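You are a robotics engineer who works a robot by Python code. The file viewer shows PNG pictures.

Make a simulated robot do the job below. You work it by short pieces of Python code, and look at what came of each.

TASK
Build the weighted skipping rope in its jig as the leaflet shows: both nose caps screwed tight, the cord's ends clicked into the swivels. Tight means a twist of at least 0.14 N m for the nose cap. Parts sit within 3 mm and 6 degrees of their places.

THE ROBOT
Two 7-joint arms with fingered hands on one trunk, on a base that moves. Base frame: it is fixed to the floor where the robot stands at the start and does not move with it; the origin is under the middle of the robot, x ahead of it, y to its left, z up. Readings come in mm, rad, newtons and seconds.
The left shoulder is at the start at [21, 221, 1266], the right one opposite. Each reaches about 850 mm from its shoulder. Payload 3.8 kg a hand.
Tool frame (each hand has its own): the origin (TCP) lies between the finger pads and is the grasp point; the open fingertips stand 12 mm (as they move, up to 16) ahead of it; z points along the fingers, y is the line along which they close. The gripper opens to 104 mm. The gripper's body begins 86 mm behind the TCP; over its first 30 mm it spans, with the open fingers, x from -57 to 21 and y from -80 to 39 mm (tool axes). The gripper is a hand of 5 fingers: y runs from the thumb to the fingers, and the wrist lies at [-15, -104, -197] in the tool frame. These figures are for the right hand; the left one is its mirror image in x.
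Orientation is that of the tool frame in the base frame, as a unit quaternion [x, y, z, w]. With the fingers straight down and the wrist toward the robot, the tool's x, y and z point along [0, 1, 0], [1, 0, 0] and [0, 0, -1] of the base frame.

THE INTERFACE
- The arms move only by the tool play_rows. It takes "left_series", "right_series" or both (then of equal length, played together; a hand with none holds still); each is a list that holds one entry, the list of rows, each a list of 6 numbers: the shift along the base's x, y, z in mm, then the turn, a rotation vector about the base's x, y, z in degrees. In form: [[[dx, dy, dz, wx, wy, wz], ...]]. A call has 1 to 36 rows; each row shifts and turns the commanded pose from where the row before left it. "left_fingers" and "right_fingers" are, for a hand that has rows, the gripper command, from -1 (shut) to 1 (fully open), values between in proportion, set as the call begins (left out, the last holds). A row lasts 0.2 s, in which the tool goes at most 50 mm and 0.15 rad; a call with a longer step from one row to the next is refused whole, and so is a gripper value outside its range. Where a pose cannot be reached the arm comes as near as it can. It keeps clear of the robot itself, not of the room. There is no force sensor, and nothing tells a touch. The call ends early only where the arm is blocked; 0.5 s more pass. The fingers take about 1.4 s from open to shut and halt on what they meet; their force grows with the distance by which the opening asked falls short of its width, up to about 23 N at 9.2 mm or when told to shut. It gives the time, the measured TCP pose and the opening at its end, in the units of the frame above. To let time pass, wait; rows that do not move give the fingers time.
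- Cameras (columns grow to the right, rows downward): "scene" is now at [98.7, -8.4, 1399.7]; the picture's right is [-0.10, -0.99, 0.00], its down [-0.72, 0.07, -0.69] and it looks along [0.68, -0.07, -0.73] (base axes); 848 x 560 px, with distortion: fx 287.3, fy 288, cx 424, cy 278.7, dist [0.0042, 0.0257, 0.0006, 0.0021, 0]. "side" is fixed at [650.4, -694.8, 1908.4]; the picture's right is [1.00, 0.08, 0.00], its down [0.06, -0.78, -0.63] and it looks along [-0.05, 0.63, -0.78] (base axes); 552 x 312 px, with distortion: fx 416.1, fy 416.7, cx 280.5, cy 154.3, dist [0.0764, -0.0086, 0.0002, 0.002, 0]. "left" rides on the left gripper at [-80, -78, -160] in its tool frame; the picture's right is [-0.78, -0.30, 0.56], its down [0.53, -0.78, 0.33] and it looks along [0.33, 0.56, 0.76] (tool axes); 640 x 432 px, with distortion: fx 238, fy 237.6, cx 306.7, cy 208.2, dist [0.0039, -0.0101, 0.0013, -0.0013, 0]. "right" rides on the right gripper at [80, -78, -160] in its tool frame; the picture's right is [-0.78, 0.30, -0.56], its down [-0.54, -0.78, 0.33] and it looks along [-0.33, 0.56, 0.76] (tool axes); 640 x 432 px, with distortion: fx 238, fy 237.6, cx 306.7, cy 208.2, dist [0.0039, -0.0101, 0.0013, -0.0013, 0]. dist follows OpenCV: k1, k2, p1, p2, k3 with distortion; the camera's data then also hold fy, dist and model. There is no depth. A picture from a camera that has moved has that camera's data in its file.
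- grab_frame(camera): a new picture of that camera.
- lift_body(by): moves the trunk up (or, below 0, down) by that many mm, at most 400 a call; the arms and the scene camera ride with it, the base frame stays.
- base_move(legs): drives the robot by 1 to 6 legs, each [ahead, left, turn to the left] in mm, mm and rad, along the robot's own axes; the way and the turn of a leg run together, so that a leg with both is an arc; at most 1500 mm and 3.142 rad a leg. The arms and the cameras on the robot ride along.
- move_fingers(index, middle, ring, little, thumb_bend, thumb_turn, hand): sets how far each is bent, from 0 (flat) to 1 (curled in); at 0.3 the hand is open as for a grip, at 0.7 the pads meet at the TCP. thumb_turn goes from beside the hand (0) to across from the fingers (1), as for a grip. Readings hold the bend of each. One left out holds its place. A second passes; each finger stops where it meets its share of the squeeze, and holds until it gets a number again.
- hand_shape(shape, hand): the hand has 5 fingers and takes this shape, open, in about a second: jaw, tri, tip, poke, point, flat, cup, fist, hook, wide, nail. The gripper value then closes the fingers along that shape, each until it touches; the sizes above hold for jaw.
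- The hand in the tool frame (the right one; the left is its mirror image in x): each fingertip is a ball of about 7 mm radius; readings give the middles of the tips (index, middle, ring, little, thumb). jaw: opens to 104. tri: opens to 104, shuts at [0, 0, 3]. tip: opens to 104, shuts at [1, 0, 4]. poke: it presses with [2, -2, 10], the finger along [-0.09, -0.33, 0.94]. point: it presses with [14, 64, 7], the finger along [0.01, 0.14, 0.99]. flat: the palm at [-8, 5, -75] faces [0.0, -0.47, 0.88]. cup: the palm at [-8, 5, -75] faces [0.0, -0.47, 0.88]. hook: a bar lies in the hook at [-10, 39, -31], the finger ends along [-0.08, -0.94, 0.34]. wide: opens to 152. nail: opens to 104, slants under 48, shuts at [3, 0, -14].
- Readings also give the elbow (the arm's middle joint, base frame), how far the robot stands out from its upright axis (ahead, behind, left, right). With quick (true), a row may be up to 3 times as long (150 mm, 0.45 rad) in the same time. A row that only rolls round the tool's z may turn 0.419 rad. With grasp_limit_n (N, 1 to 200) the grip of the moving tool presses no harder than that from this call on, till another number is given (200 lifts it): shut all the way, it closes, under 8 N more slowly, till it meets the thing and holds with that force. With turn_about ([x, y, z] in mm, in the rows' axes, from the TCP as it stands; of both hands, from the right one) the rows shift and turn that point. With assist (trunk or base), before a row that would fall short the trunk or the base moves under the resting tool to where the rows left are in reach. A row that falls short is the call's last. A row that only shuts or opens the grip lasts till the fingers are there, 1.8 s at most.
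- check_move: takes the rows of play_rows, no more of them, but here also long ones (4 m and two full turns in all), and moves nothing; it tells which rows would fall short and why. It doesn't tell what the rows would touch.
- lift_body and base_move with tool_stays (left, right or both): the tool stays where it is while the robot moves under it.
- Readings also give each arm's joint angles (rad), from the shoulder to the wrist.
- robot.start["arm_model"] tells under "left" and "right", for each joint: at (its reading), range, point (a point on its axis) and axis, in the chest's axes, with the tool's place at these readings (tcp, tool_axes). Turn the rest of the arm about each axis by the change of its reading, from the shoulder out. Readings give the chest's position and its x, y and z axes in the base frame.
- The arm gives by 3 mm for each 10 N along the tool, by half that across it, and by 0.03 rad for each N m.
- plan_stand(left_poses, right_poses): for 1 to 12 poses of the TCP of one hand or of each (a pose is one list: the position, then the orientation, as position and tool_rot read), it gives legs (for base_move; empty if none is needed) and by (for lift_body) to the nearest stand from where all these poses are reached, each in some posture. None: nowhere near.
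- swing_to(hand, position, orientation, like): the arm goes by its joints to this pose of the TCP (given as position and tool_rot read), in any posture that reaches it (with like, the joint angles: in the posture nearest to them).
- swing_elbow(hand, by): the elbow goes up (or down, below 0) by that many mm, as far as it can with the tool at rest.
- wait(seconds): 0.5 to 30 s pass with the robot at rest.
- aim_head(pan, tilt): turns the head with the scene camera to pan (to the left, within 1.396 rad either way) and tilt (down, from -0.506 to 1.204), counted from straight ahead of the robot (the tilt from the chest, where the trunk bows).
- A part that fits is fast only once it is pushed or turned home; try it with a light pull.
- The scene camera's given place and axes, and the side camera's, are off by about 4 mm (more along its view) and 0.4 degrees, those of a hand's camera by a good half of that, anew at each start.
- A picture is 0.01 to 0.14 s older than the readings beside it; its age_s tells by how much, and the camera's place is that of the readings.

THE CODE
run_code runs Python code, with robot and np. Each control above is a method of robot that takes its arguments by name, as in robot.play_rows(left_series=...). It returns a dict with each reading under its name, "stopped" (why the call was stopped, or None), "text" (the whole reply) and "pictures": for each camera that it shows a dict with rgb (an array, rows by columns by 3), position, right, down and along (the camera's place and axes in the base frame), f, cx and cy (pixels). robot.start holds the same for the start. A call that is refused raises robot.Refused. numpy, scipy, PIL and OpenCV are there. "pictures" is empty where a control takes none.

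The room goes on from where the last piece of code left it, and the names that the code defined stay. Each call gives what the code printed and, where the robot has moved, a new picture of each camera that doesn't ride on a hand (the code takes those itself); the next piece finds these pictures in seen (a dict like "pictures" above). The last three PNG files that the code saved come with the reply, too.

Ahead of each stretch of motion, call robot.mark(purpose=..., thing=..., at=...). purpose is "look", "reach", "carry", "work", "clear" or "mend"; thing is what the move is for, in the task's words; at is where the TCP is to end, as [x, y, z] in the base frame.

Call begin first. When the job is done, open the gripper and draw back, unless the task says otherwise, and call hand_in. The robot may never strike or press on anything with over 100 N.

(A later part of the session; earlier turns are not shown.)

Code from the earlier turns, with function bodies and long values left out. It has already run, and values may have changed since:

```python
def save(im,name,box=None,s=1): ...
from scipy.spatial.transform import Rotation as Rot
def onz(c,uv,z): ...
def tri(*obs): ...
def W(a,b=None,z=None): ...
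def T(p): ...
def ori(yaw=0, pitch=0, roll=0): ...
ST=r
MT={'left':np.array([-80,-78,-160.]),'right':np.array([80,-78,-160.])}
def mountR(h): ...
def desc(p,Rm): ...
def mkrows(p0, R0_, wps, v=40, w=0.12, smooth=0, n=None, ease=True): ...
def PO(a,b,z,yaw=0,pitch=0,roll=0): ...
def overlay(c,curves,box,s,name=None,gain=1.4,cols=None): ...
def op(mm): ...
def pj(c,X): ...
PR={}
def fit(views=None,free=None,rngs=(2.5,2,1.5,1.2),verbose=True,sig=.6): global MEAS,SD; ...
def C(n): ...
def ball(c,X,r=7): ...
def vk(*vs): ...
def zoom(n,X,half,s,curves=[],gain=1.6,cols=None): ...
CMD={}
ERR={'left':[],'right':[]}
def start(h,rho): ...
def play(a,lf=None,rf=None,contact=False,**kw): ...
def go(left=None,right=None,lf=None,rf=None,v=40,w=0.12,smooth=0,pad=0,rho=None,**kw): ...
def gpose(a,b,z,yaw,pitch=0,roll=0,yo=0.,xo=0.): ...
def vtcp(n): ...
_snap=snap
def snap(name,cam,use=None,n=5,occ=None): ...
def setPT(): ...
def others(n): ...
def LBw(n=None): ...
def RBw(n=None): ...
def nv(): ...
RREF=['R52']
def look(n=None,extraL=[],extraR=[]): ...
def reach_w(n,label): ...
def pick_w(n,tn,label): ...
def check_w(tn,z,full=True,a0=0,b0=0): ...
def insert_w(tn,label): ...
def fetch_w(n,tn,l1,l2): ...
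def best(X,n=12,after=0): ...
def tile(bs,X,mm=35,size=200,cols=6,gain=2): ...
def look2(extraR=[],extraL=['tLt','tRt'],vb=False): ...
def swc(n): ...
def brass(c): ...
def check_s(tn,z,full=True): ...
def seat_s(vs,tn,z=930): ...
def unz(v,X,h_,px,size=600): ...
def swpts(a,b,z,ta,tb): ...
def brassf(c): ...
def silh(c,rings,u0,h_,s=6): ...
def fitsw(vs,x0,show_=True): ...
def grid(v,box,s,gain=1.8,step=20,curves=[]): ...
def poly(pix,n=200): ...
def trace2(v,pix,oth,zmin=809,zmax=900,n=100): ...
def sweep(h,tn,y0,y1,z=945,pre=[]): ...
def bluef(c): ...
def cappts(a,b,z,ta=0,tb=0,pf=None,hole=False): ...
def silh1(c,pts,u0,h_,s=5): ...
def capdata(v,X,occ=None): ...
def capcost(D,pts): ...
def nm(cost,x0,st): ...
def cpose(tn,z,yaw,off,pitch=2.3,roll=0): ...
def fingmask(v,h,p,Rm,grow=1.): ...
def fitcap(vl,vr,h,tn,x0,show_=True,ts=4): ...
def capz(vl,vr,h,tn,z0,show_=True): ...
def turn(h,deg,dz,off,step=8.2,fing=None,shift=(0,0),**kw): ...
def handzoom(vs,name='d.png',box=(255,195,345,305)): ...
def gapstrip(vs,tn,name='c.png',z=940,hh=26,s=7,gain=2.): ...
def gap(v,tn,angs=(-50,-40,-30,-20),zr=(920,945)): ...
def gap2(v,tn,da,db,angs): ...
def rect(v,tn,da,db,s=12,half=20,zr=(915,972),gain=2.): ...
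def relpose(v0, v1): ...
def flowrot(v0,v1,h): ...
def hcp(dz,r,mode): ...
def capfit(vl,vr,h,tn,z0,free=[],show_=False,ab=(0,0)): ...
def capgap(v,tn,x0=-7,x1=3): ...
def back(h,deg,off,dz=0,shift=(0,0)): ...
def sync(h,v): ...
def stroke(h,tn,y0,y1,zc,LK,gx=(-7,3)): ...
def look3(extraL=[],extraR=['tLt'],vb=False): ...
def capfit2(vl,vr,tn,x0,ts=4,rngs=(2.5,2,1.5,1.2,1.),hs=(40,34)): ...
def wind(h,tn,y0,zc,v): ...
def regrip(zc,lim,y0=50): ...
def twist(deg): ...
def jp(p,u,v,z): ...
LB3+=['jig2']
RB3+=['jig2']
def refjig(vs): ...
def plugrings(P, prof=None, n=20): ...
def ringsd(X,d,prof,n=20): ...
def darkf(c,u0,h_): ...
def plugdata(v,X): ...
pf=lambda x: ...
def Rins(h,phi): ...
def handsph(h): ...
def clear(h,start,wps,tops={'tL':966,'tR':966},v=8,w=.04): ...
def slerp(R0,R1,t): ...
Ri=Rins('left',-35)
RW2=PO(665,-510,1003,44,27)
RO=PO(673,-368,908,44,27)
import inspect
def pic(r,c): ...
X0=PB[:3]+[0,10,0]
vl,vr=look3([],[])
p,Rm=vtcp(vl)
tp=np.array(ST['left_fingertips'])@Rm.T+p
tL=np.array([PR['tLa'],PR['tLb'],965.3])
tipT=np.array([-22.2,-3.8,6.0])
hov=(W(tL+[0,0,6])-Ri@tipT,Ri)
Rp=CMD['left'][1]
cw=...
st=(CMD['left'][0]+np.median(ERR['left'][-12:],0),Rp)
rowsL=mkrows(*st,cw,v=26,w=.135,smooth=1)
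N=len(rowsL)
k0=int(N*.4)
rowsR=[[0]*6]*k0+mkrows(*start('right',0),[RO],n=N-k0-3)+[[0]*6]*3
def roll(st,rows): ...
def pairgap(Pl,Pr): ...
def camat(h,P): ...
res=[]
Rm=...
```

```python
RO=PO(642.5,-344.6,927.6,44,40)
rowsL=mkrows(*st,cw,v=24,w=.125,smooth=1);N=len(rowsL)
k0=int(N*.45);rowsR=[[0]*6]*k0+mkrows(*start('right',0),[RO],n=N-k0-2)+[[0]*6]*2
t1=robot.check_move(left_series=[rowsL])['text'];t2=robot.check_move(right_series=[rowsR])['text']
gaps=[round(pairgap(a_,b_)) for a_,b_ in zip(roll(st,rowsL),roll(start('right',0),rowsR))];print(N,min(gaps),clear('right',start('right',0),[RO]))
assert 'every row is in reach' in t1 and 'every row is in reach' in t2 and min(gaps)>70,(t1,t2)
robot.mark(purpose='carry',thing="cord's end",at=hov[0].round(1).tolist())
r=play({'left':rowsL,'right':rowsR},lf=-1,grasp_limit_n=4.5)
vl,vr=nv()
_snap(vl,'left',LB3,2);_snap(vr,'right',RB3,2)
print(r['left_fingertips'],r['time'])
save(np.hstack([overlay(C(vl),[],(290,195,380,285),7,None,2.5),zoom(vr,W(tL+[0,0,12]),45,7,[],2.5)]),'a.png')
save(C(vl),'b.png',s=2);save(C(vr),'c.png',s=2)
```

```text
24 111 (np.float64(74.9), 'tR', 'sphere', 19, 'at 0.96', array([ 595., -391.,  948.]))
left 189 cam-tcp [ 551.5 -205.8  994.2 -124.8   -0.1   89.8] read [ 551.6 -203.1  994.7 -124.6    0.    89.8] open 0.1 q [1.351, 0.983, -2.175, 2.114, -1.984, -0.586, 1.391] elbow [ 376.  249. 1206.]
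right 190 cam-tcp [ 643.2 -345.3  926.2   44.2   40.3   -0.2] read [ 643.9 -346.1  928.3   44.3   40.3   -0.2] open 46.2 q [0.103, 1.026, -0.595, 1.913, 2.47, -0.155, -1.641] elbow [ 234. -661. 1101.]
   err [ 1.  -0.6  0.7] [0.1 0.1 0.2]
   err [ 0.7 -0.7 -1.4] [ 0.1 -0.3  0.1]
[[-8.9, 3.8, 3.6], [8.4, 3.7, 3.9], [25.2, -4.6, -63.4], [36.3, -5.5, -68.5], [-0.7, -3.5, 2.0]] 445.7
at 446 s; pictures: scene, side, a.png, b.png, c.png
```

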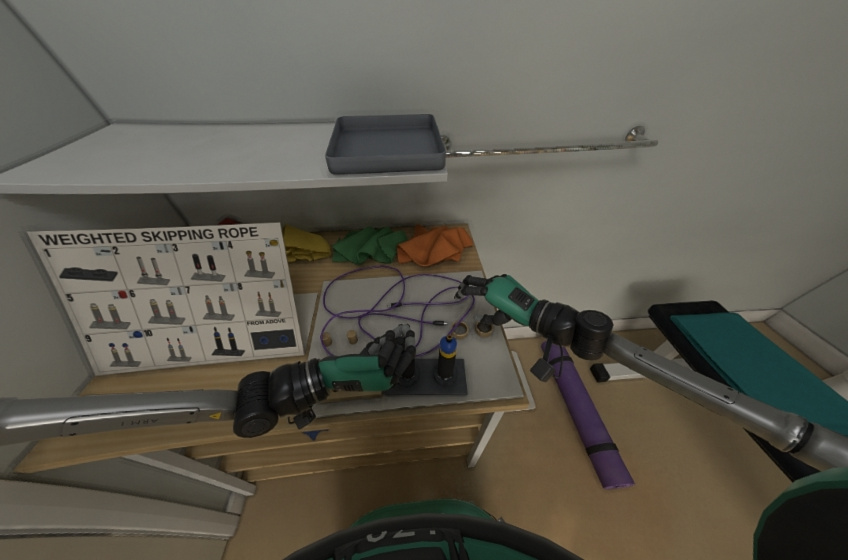

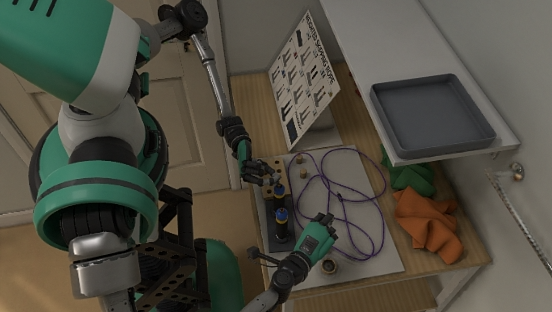

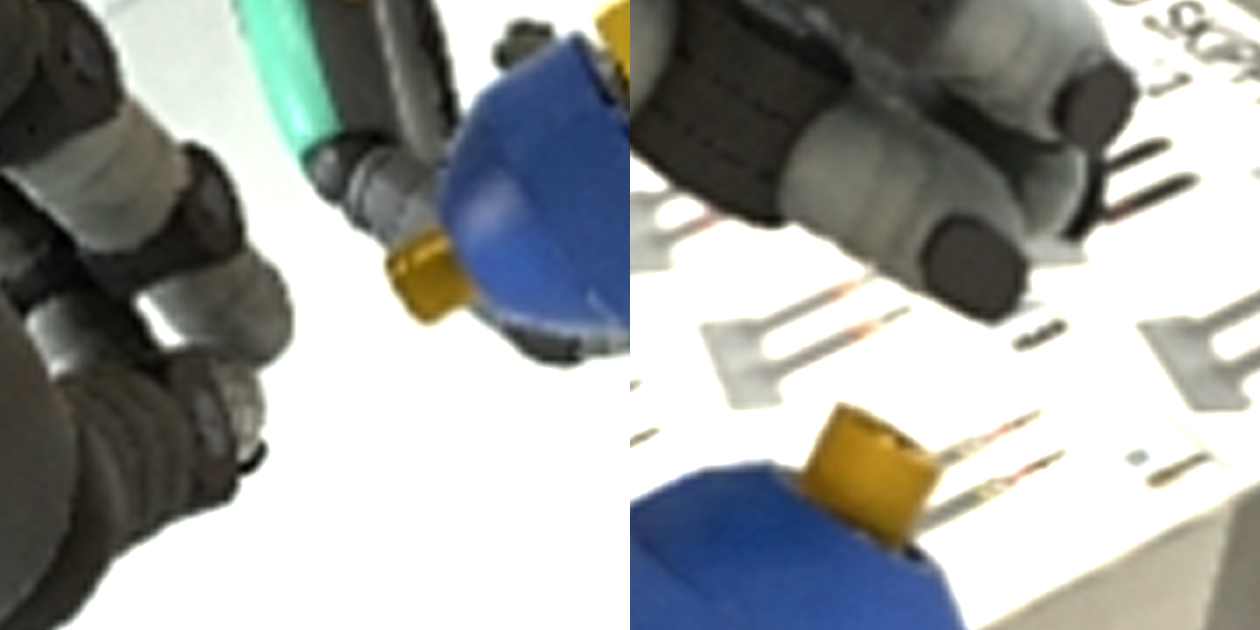

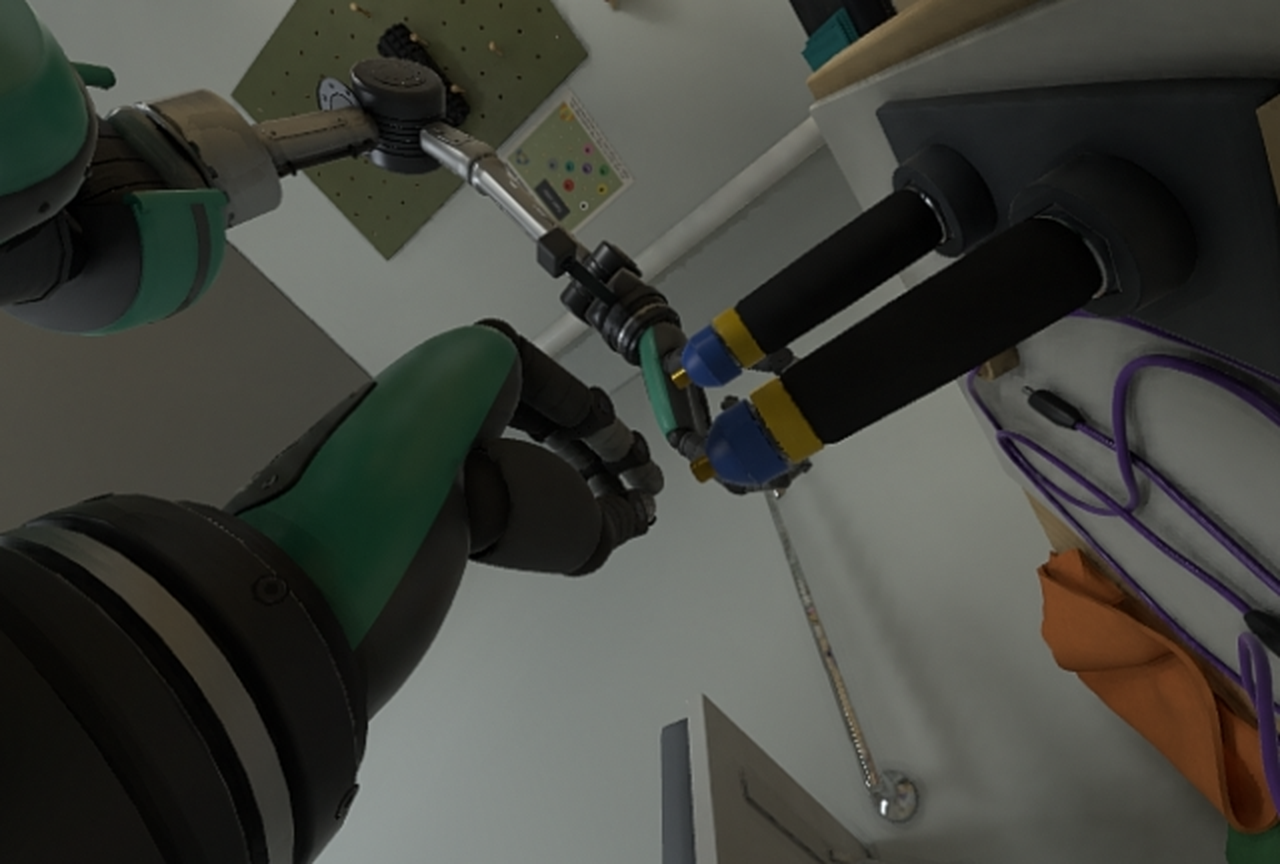

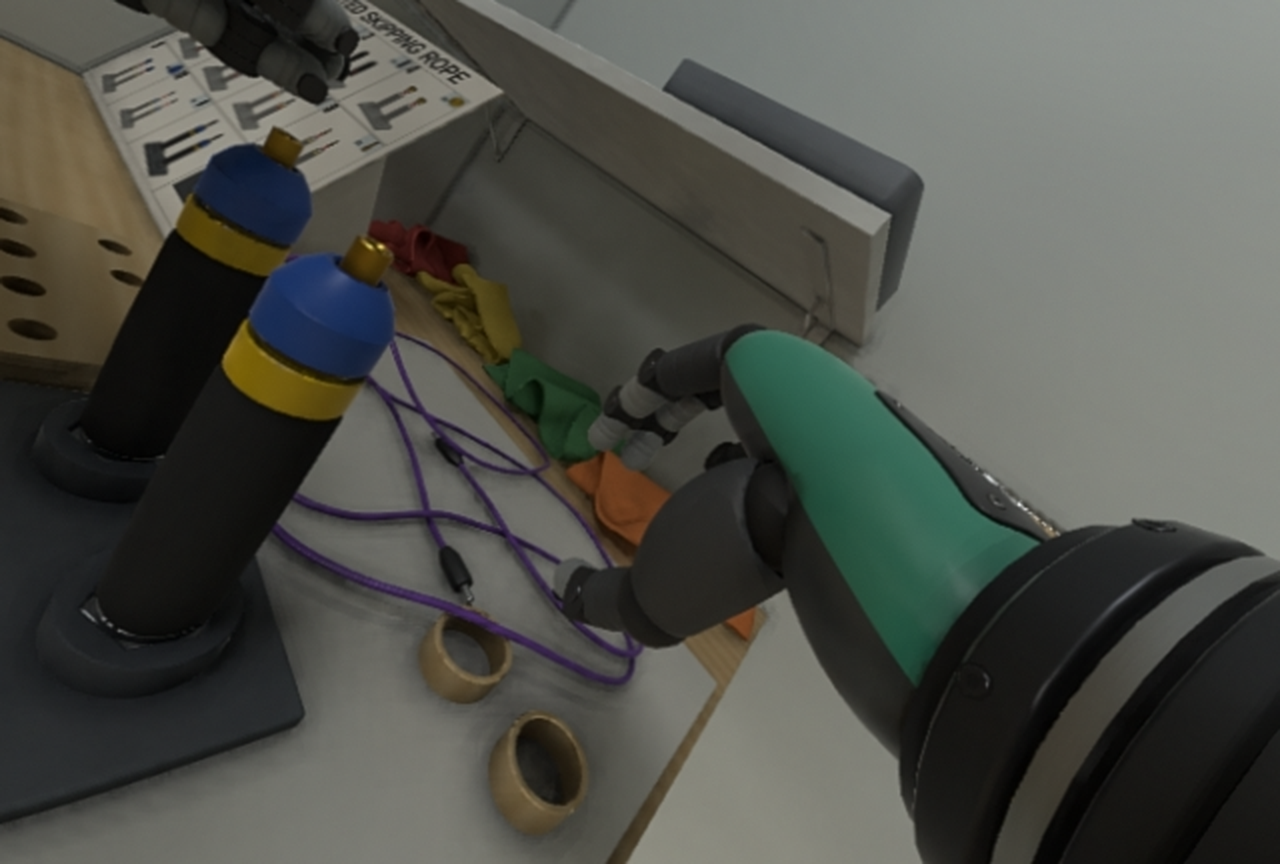

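```python
import linecache
ks=[k for k in linecache.cache if k.startswith('<') or 'piece' in k or 'code' in k]
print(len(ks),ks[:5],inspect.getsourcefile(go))
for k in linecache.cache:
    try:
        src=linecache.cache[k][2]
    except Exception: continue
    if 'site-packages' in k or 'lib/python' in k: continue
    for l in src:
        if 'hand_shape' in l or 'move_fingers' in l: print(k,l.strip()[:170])
snap(vl,'left',LB3);snap(vr,'right',RB3);fit([vl,vr],free=vk(vl,vr),rngs=(3,2,1.5,1.2));RREF[0]=vr
print(desc(*vtcp(vl)),desc(*vtcp(vr)))
snap('Sx','side');snap('Hx','scene')
X0=np.array([700,-285,814.])
save(np.hstack([zoom(vl,W(X0),44,8,[],2.8),zoom(vr,W(X0),44,8,[],2.5)]),'a.png')
save(np.hstack([zoom('Sx',W(X0),44,8,[],2),zoom('Hx',W(X0),44,8,[],2)]),'b.png')
```

```text
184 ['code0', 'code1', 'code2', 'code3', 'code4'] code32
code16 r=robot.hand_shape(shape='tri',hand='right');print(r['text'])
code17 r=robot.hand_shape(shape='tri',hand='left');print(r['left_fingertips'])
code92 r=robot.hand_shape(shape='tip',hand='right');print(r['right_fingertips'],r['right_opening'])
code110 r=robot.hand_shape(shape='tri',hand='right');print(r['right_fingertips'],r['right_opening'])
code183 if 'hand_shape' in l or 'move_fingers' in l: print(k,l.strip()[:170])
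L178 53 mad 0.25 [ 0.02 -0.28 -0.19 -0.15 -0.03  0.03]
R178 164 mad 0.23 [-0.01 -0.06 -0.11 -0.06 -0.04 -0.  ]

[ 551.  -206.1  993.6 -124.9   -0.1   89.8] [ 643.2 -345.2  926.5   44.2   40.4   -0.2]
at 446 s; pictures: a.png, b.png
```

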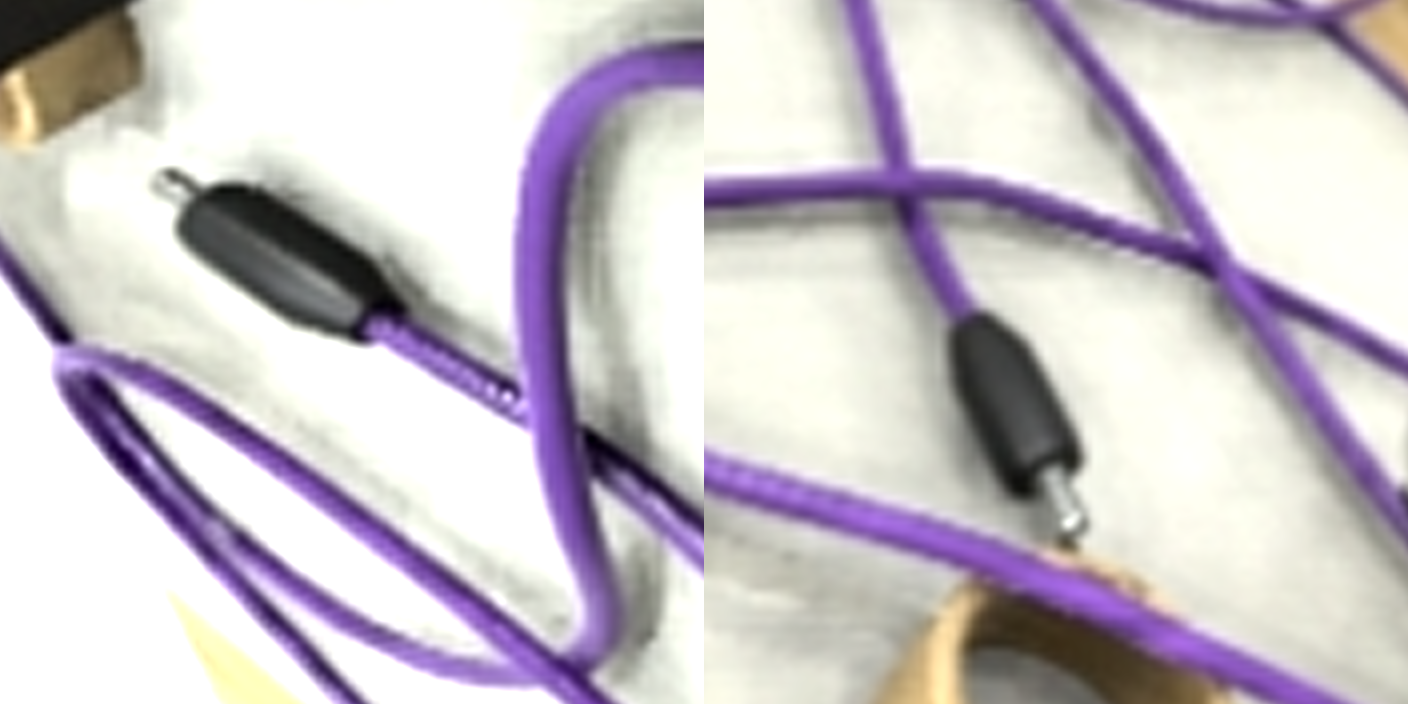

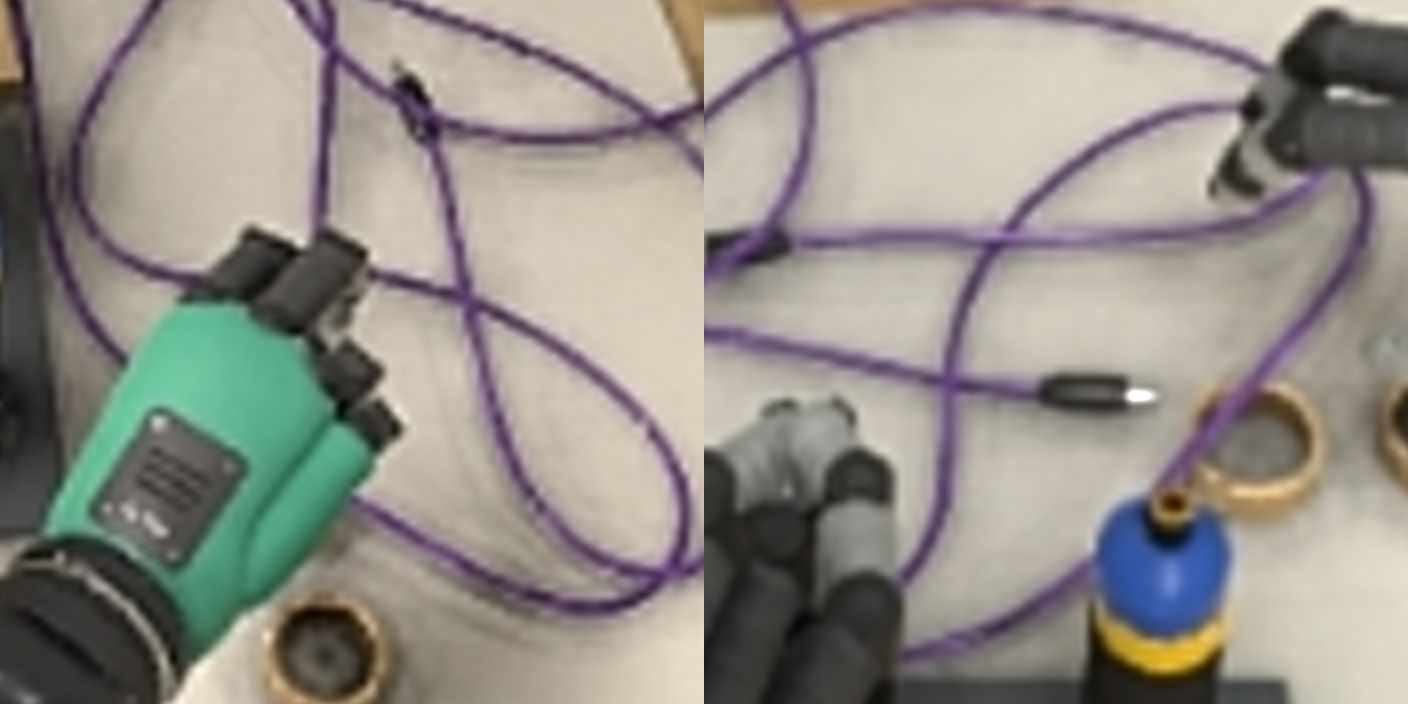

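```python
for nme,pl,pr_ in [('tip',(158,178),(1073-704,525)),('tail',(378,322),(966-704,322))]:
    X,e=tri((C(vl),unz(vl,X0,44,pl,704)),(C(vr),unz(vr,X0,44,pr_,704)));print(nme,T(X).round(1),e)
    if nme=='tip': Xt=T(X)
    else: Xe=T(X)
d=(Xt-Xe)/np.linalg.norm(Xt-Xe);print(d,np.linalg.norm(Xt-Xe))
P0=np.r_[Xt-10*d,np.degrees(np.arctan2(d[1],d[0])),np.degrees(np.arcsin(d[2]))]
D=[plugdata(v,P0[:3]-14*d) for v in(vl,vr)]
def prof_(x): return [(0,x[0]),(-1.5,x[1]),(-x[2],x[1]),(-x[3],x[4])]
x=nm(lambda x:capcost(D,W(np.vstack(plugrings(x[:5],prof_(x[5:]))))),np.r_[P0,5,5.5,19.4,27.8,3.5],[1,1,1,3,3,.5,.5,1,1,.5]);print(x.round(2))
PB=x[:5].copy();PLF2=prof_(x[5:])+[(0,1.9),(10,1.9)]
rg=[W(q) for q in plugrings(PB,PLF2)]
save(np.hstack([zoom(v,W(PB[:3]-9*d),25,14,rg,2.2) for v in(vl,vr)]),'a.png')
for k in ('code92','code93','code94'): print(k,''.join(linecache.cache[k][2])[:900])
```

```text
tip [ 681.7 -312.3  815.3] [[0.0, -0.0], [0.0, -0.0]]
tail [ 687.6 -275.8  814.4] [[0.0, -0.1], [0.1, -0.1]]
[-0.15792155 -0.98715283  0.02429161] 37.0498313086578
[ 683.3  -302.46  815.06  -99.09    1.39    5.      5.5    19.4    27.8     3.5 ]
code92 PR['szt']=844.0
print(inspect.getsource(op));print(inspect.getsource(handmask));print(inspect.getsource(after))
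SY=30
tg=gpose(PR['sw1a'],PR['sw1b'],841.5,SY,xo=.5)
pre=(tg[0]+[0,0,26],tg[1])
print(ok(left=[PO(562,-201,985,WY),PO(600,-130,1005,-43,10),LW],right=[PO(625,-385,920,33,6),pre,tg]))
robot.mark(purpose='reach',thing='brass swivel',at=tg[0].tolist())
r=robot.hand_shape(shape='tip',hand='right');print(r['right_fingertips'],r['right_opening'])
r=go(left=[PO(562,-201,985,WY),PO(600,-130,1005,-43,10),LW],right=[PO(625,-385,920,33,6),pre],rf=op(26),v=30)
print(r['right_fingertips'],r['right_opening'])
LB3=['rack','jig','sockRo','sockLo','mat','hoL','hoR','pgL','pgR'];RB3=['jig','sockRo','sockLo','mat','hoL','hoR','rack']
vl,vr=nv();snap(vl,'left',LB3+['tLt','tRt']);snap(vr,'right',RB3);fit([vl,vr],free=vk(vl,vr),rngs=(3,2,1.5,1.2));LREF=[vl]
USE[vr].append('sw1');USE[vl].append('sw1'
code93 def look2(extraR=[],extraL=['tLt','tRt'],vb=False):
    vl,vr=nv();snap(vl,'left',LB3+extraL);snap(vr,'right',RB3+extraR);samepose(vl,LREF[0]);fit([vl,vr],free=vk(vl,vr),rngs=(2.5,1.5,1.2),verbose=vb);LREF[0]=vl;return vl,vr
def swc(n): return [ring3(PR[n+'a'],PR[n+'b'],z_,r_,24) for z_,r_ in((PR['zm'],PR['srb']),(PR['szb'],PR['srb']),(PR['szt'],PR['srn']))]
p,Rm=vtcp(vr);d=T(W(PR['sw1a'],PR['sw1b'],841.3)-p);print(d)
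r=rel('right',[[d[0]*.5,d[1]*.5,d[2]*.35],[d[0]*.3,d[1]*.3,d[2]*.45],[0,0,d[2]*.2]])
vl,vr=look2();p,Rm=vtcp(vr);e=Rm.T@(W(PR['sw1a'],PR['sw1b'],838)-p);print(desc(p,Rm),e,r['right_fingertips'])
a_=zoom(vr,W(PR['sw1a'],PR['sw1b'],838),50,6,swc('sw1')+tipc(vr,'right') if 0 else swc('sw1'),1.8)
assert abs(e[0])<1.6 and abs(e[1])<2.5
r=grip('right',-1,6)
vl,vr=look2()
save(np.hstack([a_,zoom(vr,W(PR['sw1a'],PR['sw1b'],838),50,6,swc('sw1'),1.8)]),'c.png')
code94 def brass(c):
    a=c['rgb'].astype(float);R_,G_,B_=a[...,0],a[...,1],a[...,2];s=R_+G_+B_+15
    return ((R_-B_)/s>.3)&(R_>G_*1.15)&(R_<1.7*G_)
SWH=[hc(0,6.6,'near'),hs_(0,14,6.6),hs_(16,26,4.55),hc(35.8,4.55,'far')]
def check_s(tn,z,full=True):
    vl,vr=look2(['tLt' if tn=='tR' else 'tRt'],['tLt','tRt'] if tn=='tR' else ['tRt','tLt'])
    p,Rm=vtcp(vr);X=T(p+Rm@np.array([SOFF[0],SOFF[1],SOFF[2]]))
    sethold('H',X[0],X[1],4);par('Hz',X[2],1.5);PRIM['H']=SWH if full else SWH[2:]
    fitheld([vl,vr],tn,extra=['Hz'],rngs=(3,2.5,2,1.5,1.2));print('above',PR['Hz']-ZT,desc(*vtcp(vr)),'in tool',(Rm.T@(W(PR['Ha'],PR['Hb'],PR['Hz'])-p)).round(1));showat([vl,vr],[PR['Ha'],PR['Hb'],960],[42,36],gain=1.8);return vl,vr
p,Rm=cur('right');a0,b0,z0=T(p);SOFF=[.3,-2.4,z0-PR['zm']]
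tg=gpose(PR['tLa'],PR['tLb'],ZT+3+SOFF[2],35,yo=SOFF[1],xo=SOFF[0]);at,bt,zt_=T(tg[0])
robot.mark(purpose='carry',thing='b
at 446 s; pictures: a.png
```

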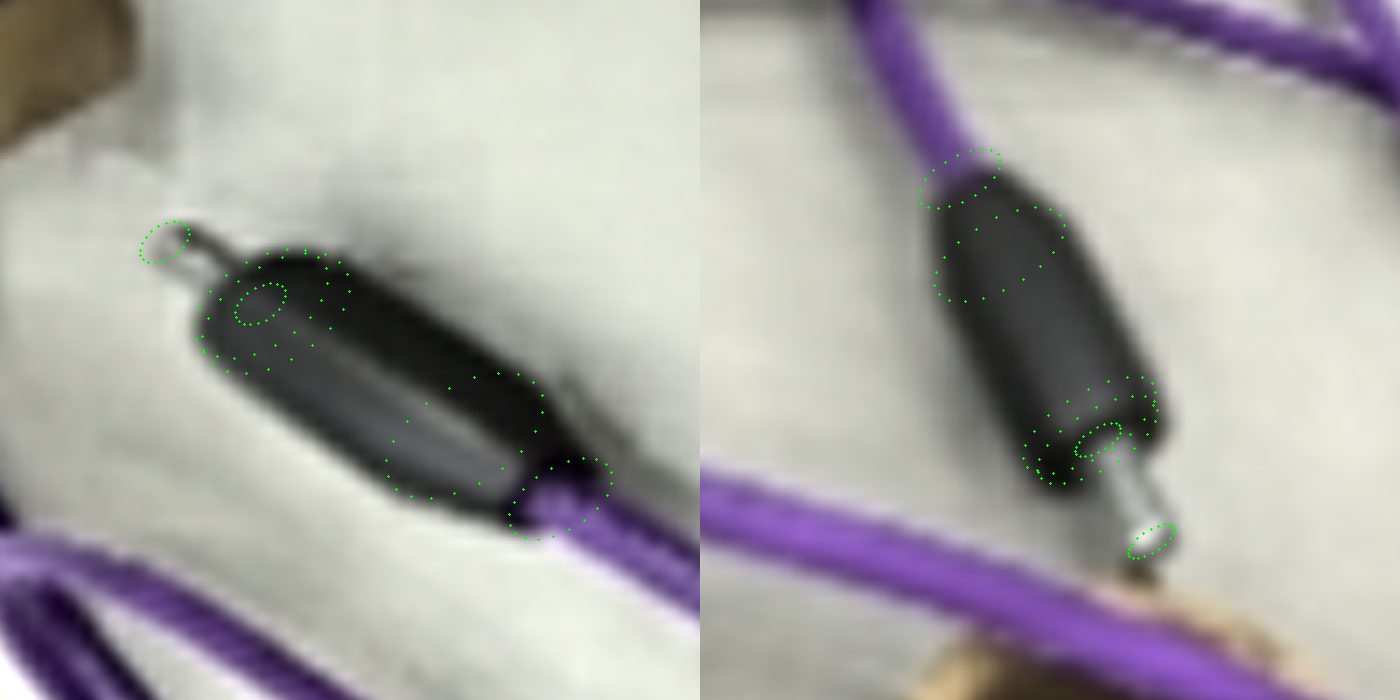

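```python
AM=robot.start['arm_model']
for j in AM['left']['joints'] if 'joints' in AM['left'] else AM['left']: print(j, AM['left'][j] if isinstance(j,str) else '')
print([k for k in ST if 'chest' in k],[ST[k] for k in ST if 'chest' in k])
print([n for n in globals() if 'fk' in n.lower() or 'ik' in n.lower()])
```

```text
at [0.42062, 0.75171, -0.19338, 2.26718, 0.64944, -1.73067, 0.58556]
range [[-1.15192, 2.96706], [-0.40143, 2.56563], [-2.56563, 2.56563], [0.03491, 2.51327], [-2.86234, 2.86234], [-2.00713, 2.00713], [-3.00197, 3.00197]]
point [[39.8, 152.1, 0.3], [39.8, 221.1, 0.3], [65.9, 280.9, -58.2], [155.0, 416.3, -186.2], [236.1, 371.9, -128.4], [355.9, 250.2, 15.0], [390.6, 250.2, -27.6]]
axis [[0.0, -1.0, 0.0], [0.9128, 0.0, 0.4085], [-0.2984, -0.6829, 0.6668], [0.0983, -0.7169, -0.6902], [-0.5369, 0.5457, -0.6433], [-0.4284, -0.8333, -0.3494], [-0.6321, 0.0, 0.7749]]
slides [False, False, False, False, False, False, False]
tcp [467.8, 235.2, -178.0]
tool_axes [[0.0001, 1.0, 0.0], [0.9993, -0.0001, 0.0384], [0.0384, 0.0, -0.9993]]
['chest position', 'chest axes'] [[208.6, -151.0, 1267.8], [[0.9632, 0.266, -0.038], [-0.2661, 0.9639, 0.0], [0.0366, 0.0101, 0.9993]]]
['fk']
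at 446 s; pictures: none, as the robot has not moved
```

```python
def chain(h,q,S=None):
    S=S or ST;m=AM[h];Pc=np.array(S['chest position']);Rc_=np.array(S['chest axes']).T
    Rm=np.eye(3);t=np.zeros(3);pts=[];axs=[]
    for i in range(7):
        p_=Rm@np.array(m['point'][i])+t;a_=Rm@np.array(m['axis'][i]);a_/=np.linalg.norm(a_);pts.append(Pc+Rc_@p_);axs.append(Rc_@a_)
        Rj=Rot.from_rotvec(a_*(q[i]-m['at'][i])).as_matrix();Rm=Rj@Rm;t=Rj@(t-p_)+p_
    return np.array(pts),np.array(axs),Pc+Rc_@(Rm@np.array(m['tcp'])+t),Rc_@Rm@np.array(m['tool_axes']).T
for h in('left','right'):
    pts,axs,p,Rm=chain(h,ST[h+'_joint angles']);print(h,desc(p,Rm),((pts[5]-p)@Rm).round(1),((pts[6]-p)@Rm).round(1),(axs[6]@Rm).round(3),(axs[5]@Rm).round(2))
def barrel(h,P,q,prof=[(-42,36),(42,36)]):
    pts,axs,p,Rm=chain(h,q);M=P[1]@Rm.T;c_=P[0]+M@(pts[5]-p);a6=M@axs[5];a7=M@axs[6]
    return ringsd(c_,a6,prof,40),c_,a6,a7
qp=[1.318, 0.112, -1.962, 1.239, 0.62, -0.997, 1.658]
rg,c_,a6,a7=barrel('left',vtcp('L177'),qp);print(T(c_),T(a6),T(a7))
r2=ringsd(c_,a7,[(45,36),(80,33)],40)
im1=zoom('R177',c_+[0,0,-50],110,3.2,rg+r2,2.5,[(0,255,0)]*2+[(255,0,0)]*2)
rg,c_,a6,a7=barrel('left',vtcp(vl),ST['left_joint angles']);r2=ringsd(c_,a7,[(45,36),(80,33)],40)
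im2=zoom('Hx',c_,55,6.4,rg+r2,2,[(0,255,0)]*2+[(255,0,0)]*2)
save(np.hstack([im1,im2]),'a.png')
```

```text
left [ 550.6 -205.2  994.1 -124.8    0.    89.7] [  15.  -104.4 -197.1] [  15.   -71.4 -153.2] [-0.    -0.602 -0.798] [-0.18 -0.79  0.59]
right [ 643.7 -347.   927.4   44.3   40.3   -0.3] [ -14.9 -104.4 -197.3] [ -15.   -71.3 -153.3] [-0.     0.602  0.799] [ 0.07 -0.8   0.6 ]
[ 604.36218834 -237.93880091 1014.81405064] [-0.77379049  0.08094173 -0.62822792] [-0.63059327 -0.00447482  0.77619838]
at 446 s; pictures: a.png
```

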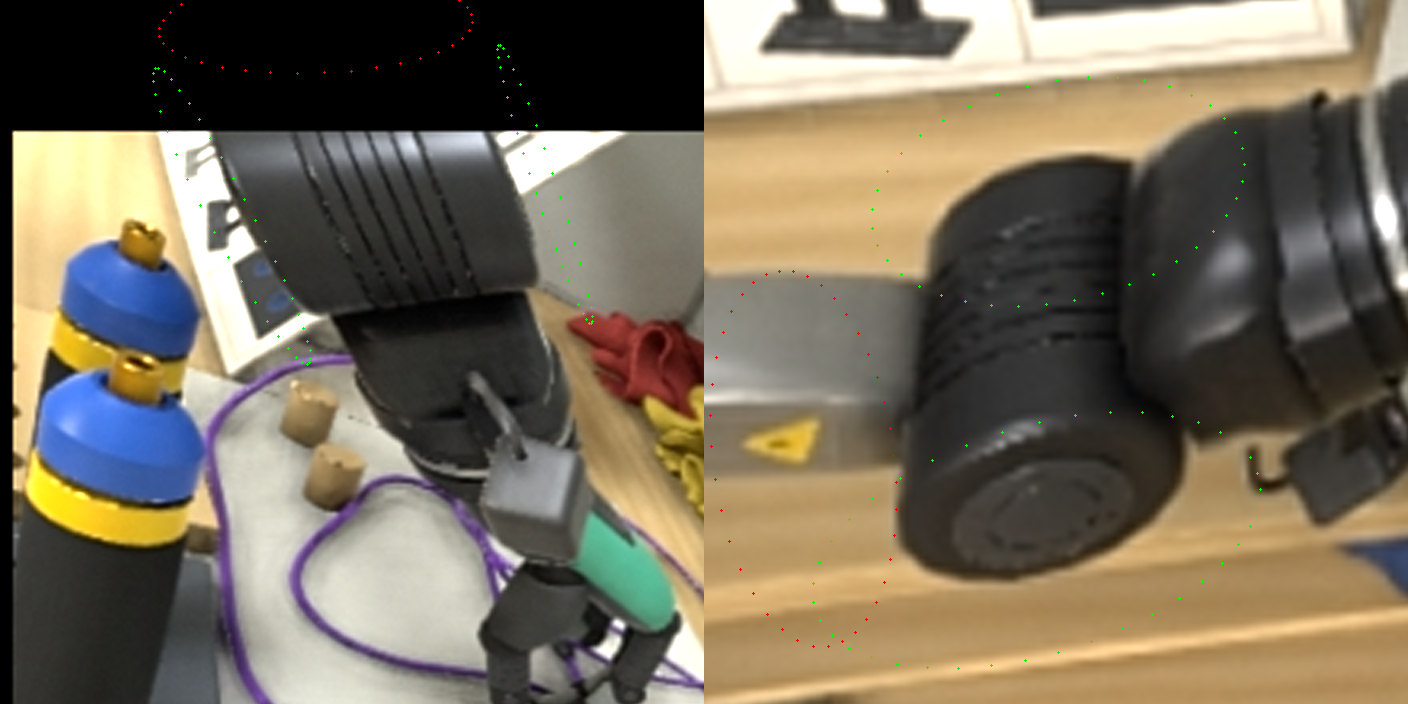

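```python
BP=[(-34,25),(34,25)];HP=[(28,24),(42,29),(75,27),(95,24)]
ims=[]
for v,vv,q,hh,s,off in (('R177','L177',qp,110,3.2,[0,0,-50]),('Hx',vl,ST['left_joint angles'],55,6.4,[0,0,0])):
    rg,c_,a6,a7=barrel('left',vtcp(vv),q,BP);r2=ringsd(c_,-a7,HP,40)
    ims.append(zoom(v,c_+off,hh,s,rg+r2,2.2,[(0,255,0)]*2+[(255,0,0)]*4))
save(np.hstack(ims),'a.png')
def ik(h,P,q0,elb=None):
    from scipy.optimize import least_squares
    def f(q):
        pts,axs,p,Rm=chain(h,q);return np.r_[p-P[0],200*Rot.from_matrix(Rm@P[1].T).as_rotvec(),.5*(q-q0)]
    return least_squares(f,np.array(q0,float)).x
def wristgap(h,P,q0):
    q=ik(h,P,np.array(q0));rg,c_,a6,a7=barrel(h,P,q,[(s_,25.5) for s_ in np.linspace(-35,35,8)]);hd=(P[1]@np.array([0,.602,.798]))
    pts,axs,_,_=chain(h,q);fa=(pts[3]-pts[5])/np.linalg.norm(pts[3]-pts[5])
    parts={'barrel':np.vstack(rg),'root':np.vstack(ringsd(c_,hd,[(s_,30) for s_ in np.linspace(25,100,8)],40)),'fore':np.vstack(ringsd(c_,fa,[(s_,22) for s_ in np.linspace(20,200,12)],20))}
    out={}
    for k,X in parts.items():
        X=T(X)
        for tn in('tL','tR'):
            rad=np.hypot(X[:,0]-PR[tn+'a'],X[:,1]-PR[tn+'b'])
            out[k+tn]=round(float(np.min([np.hypot(np.maximum(rad-r_,0),np.maximum(X[:,2]-z_,0)) for r_,z_ in((15.5,948),(9,957.5),(5,965.5))])))
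    return out
print(wristgap('left',vtcp('L177'),qp))
dB=np.array([np.cos(np.radians(PB[3])),np.sin(np.radians(PB[3])),0]);G=PB[:3]-10*dB;print(G)
for z in(806,812):
  for yw,pt in((-8.5,0),(-8.5,-3),(-15,0),(-8.5,-6)): print(z,yw,pt,wristgap('left',PO(G[0],G[1]+3,z,yw,pt),qp))
```

```text
{'barreltL': 31, 'barreltR': 40, 'roottL': 42, 'roottR': 54, 'foretL': 48, 'foretR': 78}
[ 684.8790151  -292.58765042  815.05708391]
806 -8.5 0 {'barreltL': 25, 'barreltR': 10, 'roottL': 35, 'roottR': 22, 'foretL': 38, 'foretR': 52}
806 -8.5 -3 {'barreltL': 33, 'barreltR': 21, 'roottL': 43, 'roottR': 31, 'foretL': 46, 'foretR': 56}
806 -15 0 {'barreltL': 17, 'barreltR': 18, 'roottL': 31, 'roottR': 28, 'foretL': 35, 'foretR': 61}
806 -8.5 -6 {'barreltL': 41, 'barreltR': 34, 'roottL': 51, 'roottR': 40, 'foretL': 53, 'foretR': 61}
812 -8.5 0 {'barreltL': 28, 'barreltR': 15, 'roottL': 37, 'roottR': 25, 'foretL': 43, 'foretR': 56}
812 -8.5 -3 {'barreltL': 36, 'barreltR': 25, 'roottL': 45, 'roottR': 34, 'foretL': 51, 'foretR': 60}
812 -15 0 {'barreltL': 21, 'barreltR': 22, 'roottL': 34, 'roottR': 31, 'foretL': 40, 'foretR': 65}
812 -8.5 -6 {'barreltL': 45, 'barreltR': 37, 'roottL': 54, 'roottR': 43, 'foretL': 58, 'foretR': 66}
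at 446 s; pictures: a.png
```

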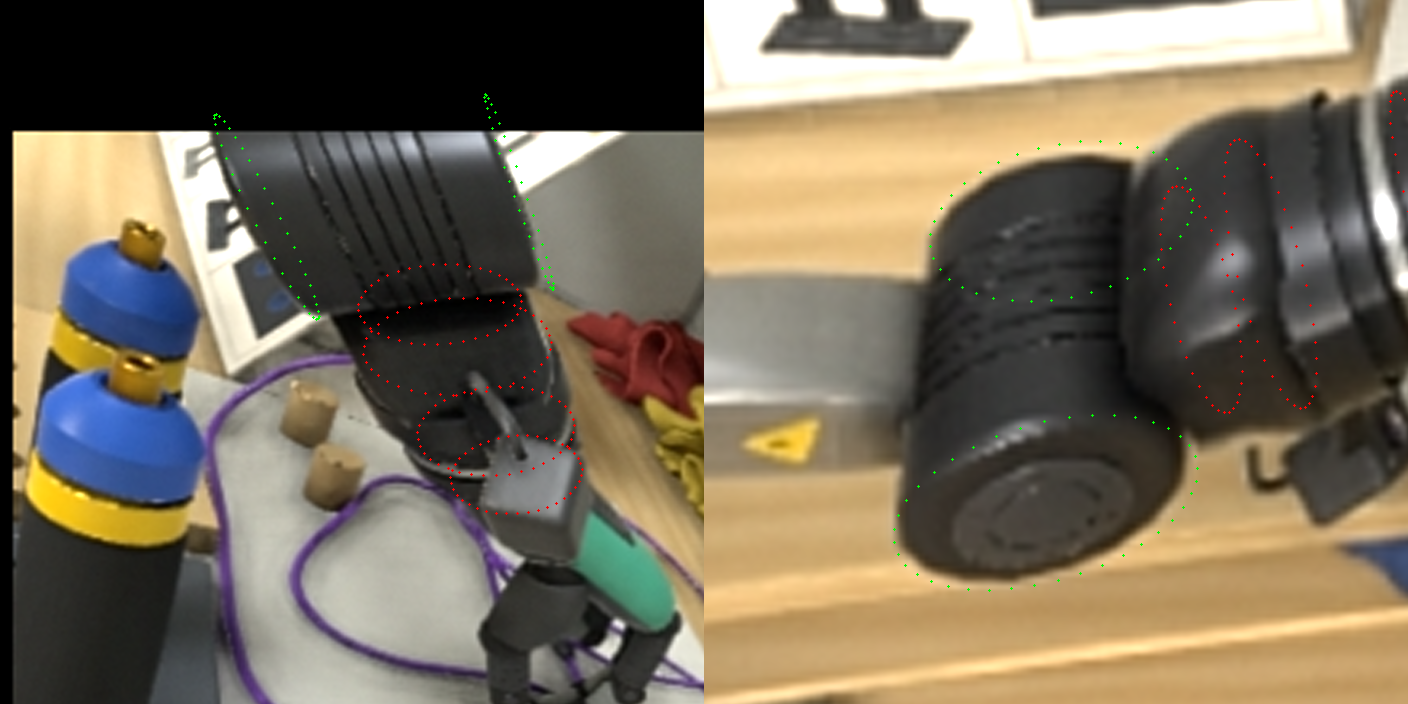

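```python
robot.mark(purpose='mend',thing="cord's end",at=W(G[0],G[1],812).round(1).tolist())
r=robot.hand_shape(shape='nail',hand='left');ST=r;print(r['text'])
```

```text
time: 446.6
left_position: [585.8, -47.5, 994.6]
left_tool_rot: [0.699, -0.117, 0.696, 0.117]
left_opening: 95.9
left_shape: nail
left_bend: [0.33, 0.93, 0.96, 0.97, 0.32, 0.97]
left_fingertips: [[-2.7, 54.1, 3.0], [9.4, -2.7, -45.9], [25.9, -6.6, -56.0], [35.7, -8.2, -63.9], [-1.2, -55.6, 3.2]]
left_joint angles: [1.351, 0.983, -2.175, 2.114, -1.984, -0.586, 1.391]
left_elbow: [294.8, 341.0, 1205.5]
right_position: [713.4, -160.2, 928.3]
right_tool_rot: [0.245, 0.906, 0.332, 0.092]
right_opening: 46.2
right_shape: tri
right_bend: [0.52, 0.52, 0.95, 0.96, 0.52, 1.0]
right_fingertips: [[9.4, 29.9, 4.2], [-8.9, 30.0, 4.4], [-25.1, -6.7, -54.8], [-37.0, -8.1, -62.0], [0.3, -31.6, 3.8]]
right_joint angles: [0.103, 1.026, -0.595, 1.913, 2.47, -0.155, -1.641]
right_elbow: [403.2, -574.0, 1100.9]
trunk travel left (down, up): [-338.0, 118.0]
robot x, y, heading: [226.2, -144.4, 0.268]
stands out: [505.0, 330.0, 526.0, 541.0]
chest position: [208.6, -151.0, 1267.8]
chest axes: [[0.9632, 0.266, -0.038], [-0.2662, 0.9639, 0.0], [0.0366, 0.0101, 0.9993]]
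head pan, tilt: [-0.101, 0.777]
at 447 s; pictures: scene, side
```

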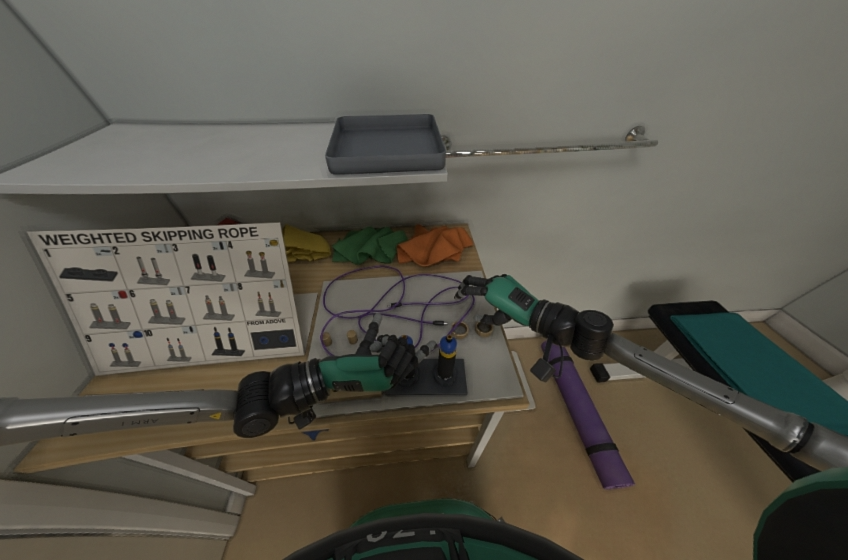

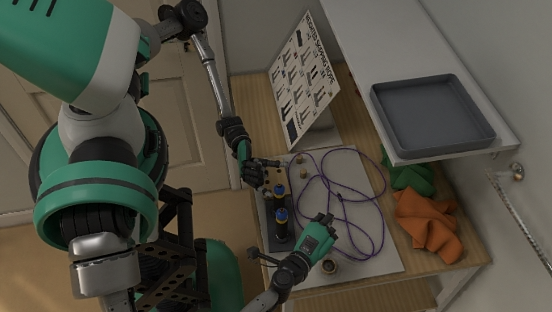

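```python
sync('left',vl);sync('right',vr)
yB=PB[3]+90
pre=gpose(G[0],G[1],838,yB,0,xo=-2.8);Rp=pre[1]
R0_=CMD['left'][1]
bw=[(W(556,-208,1022),R0_),(W(590,-225,1030),slerp(Rp,R0_,.8)),(W(655,-262,985),slerp(Rp,R0_,.42)),(W(692,-286,895),slerp(Rp,R0_,.06)),pre]
stl=start('left',0);rowsL=mkrows(*stl,bw,v=30,w=.14,smooth=1);N=len(rowsL)
RW3=PO(655,-490,945,44,33)
n1=int(N*.55);rowsR=mkrows(*start('right',0),[RW3],n=n1)+[[0]*6]*(N-n1)
t1=robot.check_move(left_series=[rowsL])['text'];t2=robot.check_move(right_series=[rowsR])['text'];print(N,t1[:30],t2[:30])
PL_=roll(stl,rowsL)
print([round(pairgap(a_,b_)) for a_,b_ in zip(PL_,roll(start('right',0),rowsR))])
print(clear('left',stl,bw[:3]),clear('right',start('right',0),[RW3]))
q=np.array(ST['left_joint angles'])
for P in PL_:
    q=ik('left',P,q);g=wristgap('left',P,q);print(desc(*P),min(g.values()),min(g,key=g.get))
c=camat('right',RW3);print(T(c['position']),pj(c,W(np.array([tL,G]))))
```

```text
20 every row is in reach
left fin every row is in reach
right fi
[135, 141, 143, 145, 147, 148, 151, 154, 160, 163, 161, 155, 150, 145, 143, 140, 120, 106, 97, 93]
(np.float64(27.4), 'tL', 'sphere', 21, 'at 0.00', array([ 530., -225.,  992.])) (np.float64(83.0), 'tR', 'sphere', 19, 'at 0.00', array([ 596., -399.,  948.]))
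[ 554.9 -207.7 1008.3 -125.    -0.    90. ] 117 roottL
[ 561.8 -211.  1020.1 -122.2    2.7   88.2] 117 roottL
[ 571.2 -215.6 1025.6 -116.8    7.5   84.5] 114 roottL
[ 581.1 -220.6 1027.7 -110.9   11.9   80.3] 108 roottL
[ 591.1 -225.8 1027.2 -104.7   15.8   75.6] 101 roottL
[ 601.  -231.3 1022.4  -97.9   19.3   70.4] 92 roottL
[ 611.  -237.  1015.4  -90.8   22.    64.6] 83 roottL
[ 621.  -242.7 1008.5  -83.2   24.1   58.4] 76 roottL
[ 631.  -248.3 1001.6  -75.3   25.4   51.9] 70 roottL
[ 641.  -254.   994.7  -67.3   25.8   45.2] 67 roottL
[ 650.4 -259.5  986.6  -59.3   25.4   38.5] 65 roottL
[ 658.2 -264.2  975.5  -51.4   24.2   32. ] 63 roottL
[ 664.6 -268.2  961.6  -43.8   22.2   25.8] 60 roottL
[ 670.6 -272.1  947.   -36.6   19.4   20. ] 59 roottL
[ 676.6 -276.   932.4  -29.8   16.1   14.7] 60 roottR
[ 682.6 -279.9  917.8  -23.5   12.2    9.9] 60 roottR
[ 687.6 -283.6  901.6  -17.7    7.8    5.7] 62 roottR
[ 689.2 -286.6  880.1  -13.3    4.     2.7] 57 roottR
[ 687.5 -288.6  856.4  -10.5    1.4    0.9] 48 roottR
[ 685.3 -289.8  838.    -9.1   -0.     0. ] 37 barreltR
[ 489.68589354 -538.42888965 1036.70544614] [[ 70.97908905   1.91232961]
 [172.41988826 199.08433447]]
at 447 s; pictures: scene, side
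```

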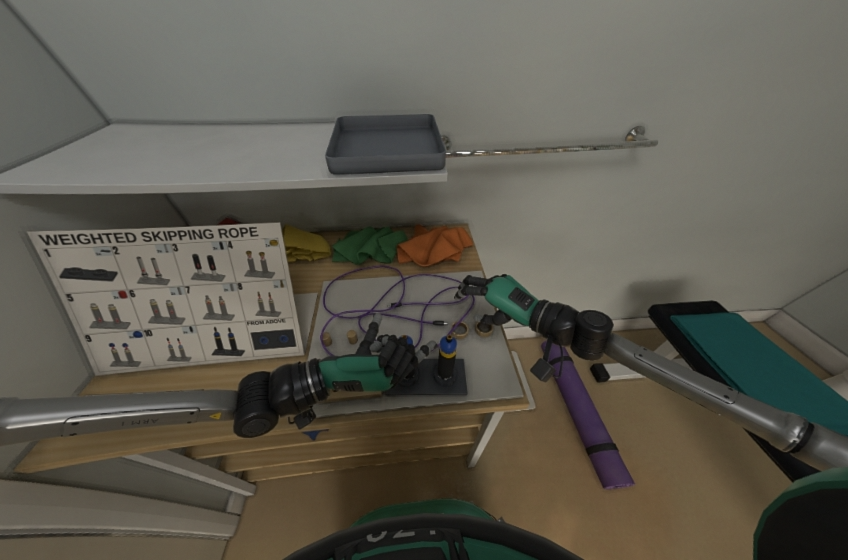

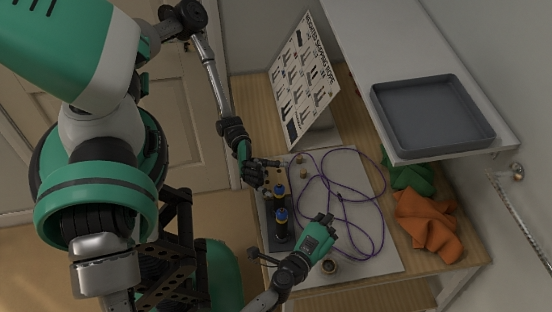

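```python
RW3=PO(655,-490,950,44,40)
rowsR=mkrows(*start('right',0),[RW3],n=n1)+[[0]*6]*(N-n1)
assert 'every row' in robot.check_move(right_series=[rowsR])['text']
r=play({'left':rowsL,'right':rowsR},lf=op(21),grasp_limit_n=5)
vl,vr=nv();snap(vl,'left',LB3);snap(vr,'right',RB3);fit([vl,vr],free=vk(vl,vr),rngs=(3,2,1.5,1.2));RREF[0]=vr
p,Rm=vtcp(vl);tp=np.array(ST['left_fingertips'])@Rm.T+p
print(desc(p,Rm),ST['left_fingertips'],T(tp).round(1),ST['left_bend'])
rg=[W(q) for q in plugrings(PB,PLF2)]
save(np.hstack([zoom(v,W(G+[0,0,14]),h_,352/h_,rg+[ball(C(v),tp[i]) for i in(0,4)],2.8,[(0,255,0)]*6+[(255,0,0)]*3) for v,h_ in((vl,55),(vr,44))]),'a.png')
save(C(vr),'b.png',box=(0,0,320,300),s=3)
```

```text
left 191 cam-tcp [ 685.1 -289.1  837.2   -9.1    0.1   -0.1] read [ 684.8 -287.6  836.8   -9.1   -0.     0. ] open 21.4 q [0.981, 0.147, -1.459, 1.321, 0.361, -1.138, 1.204] elbow [ 439.   32. 1097.]
right 192 cam-tcp [ 655.2 -488.4  950.4   44.4   40.4   -0.3] read [ 655.3 -489.   951.4   44.2   40.3   -0.3] open 46.2 q [-0.157, 1.035, -0.08, 1.712, 2.454, -0.595, -1.588] elbow [ 198. -671. 1112.]
   err [-0.2  0.7 -0.8] [-0.1 -0.1  0. ]
   err [0.2 1.6 0.4] [ 0.1 -0.5  0.2]
Traceback (most recent call last):
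  File "code190", line 5, in <module>
    vl,vr=nv();snap(vl,'left',LB3);snap(vr,'right',RB3);fit([vl,vr],free=vk(vl,vr),rngs=(3,2,1.5,1.2));RREF[0]=vr
                                                        ~~~^^^^^^^^^^^^^^^^^^^^^^^^^^^^^^^^^^^^^^^^^^^
  File "code19", line 133, in fit
    MEAS={n:collect(n,camp(n,PR),[x for g in USE[n] for x in PRIM[g]],PR,rg,occluders(PR,USE[n])+OCC.get(n,[])) for n in views}
            ~~~~~~~^^^^^^^^^^^^^^^^^^^^^^^^^^^^^^^^^^^^^^^^^^^^^^^^^^^^^^^^^^^^^^^^^^^^^^^^^^^^^^^^^^^^^^^^^^^^
  File "code19", line 80, in collect
    k=pr[0];g=pr[2](p)
              ~~~~~^^^
  File "code161", line 12, in <lambda>
    PRIM['jig2']+=[('circ',n,(lambda s:lambda p:(*jp(p,0,s,g[2]),g[3]))(s),'near') for n,s in(('sockL',40),('sockR',-40))]
                                                           ~^^^
KeyError: 2
at 451 s; pictures: scene, side
```

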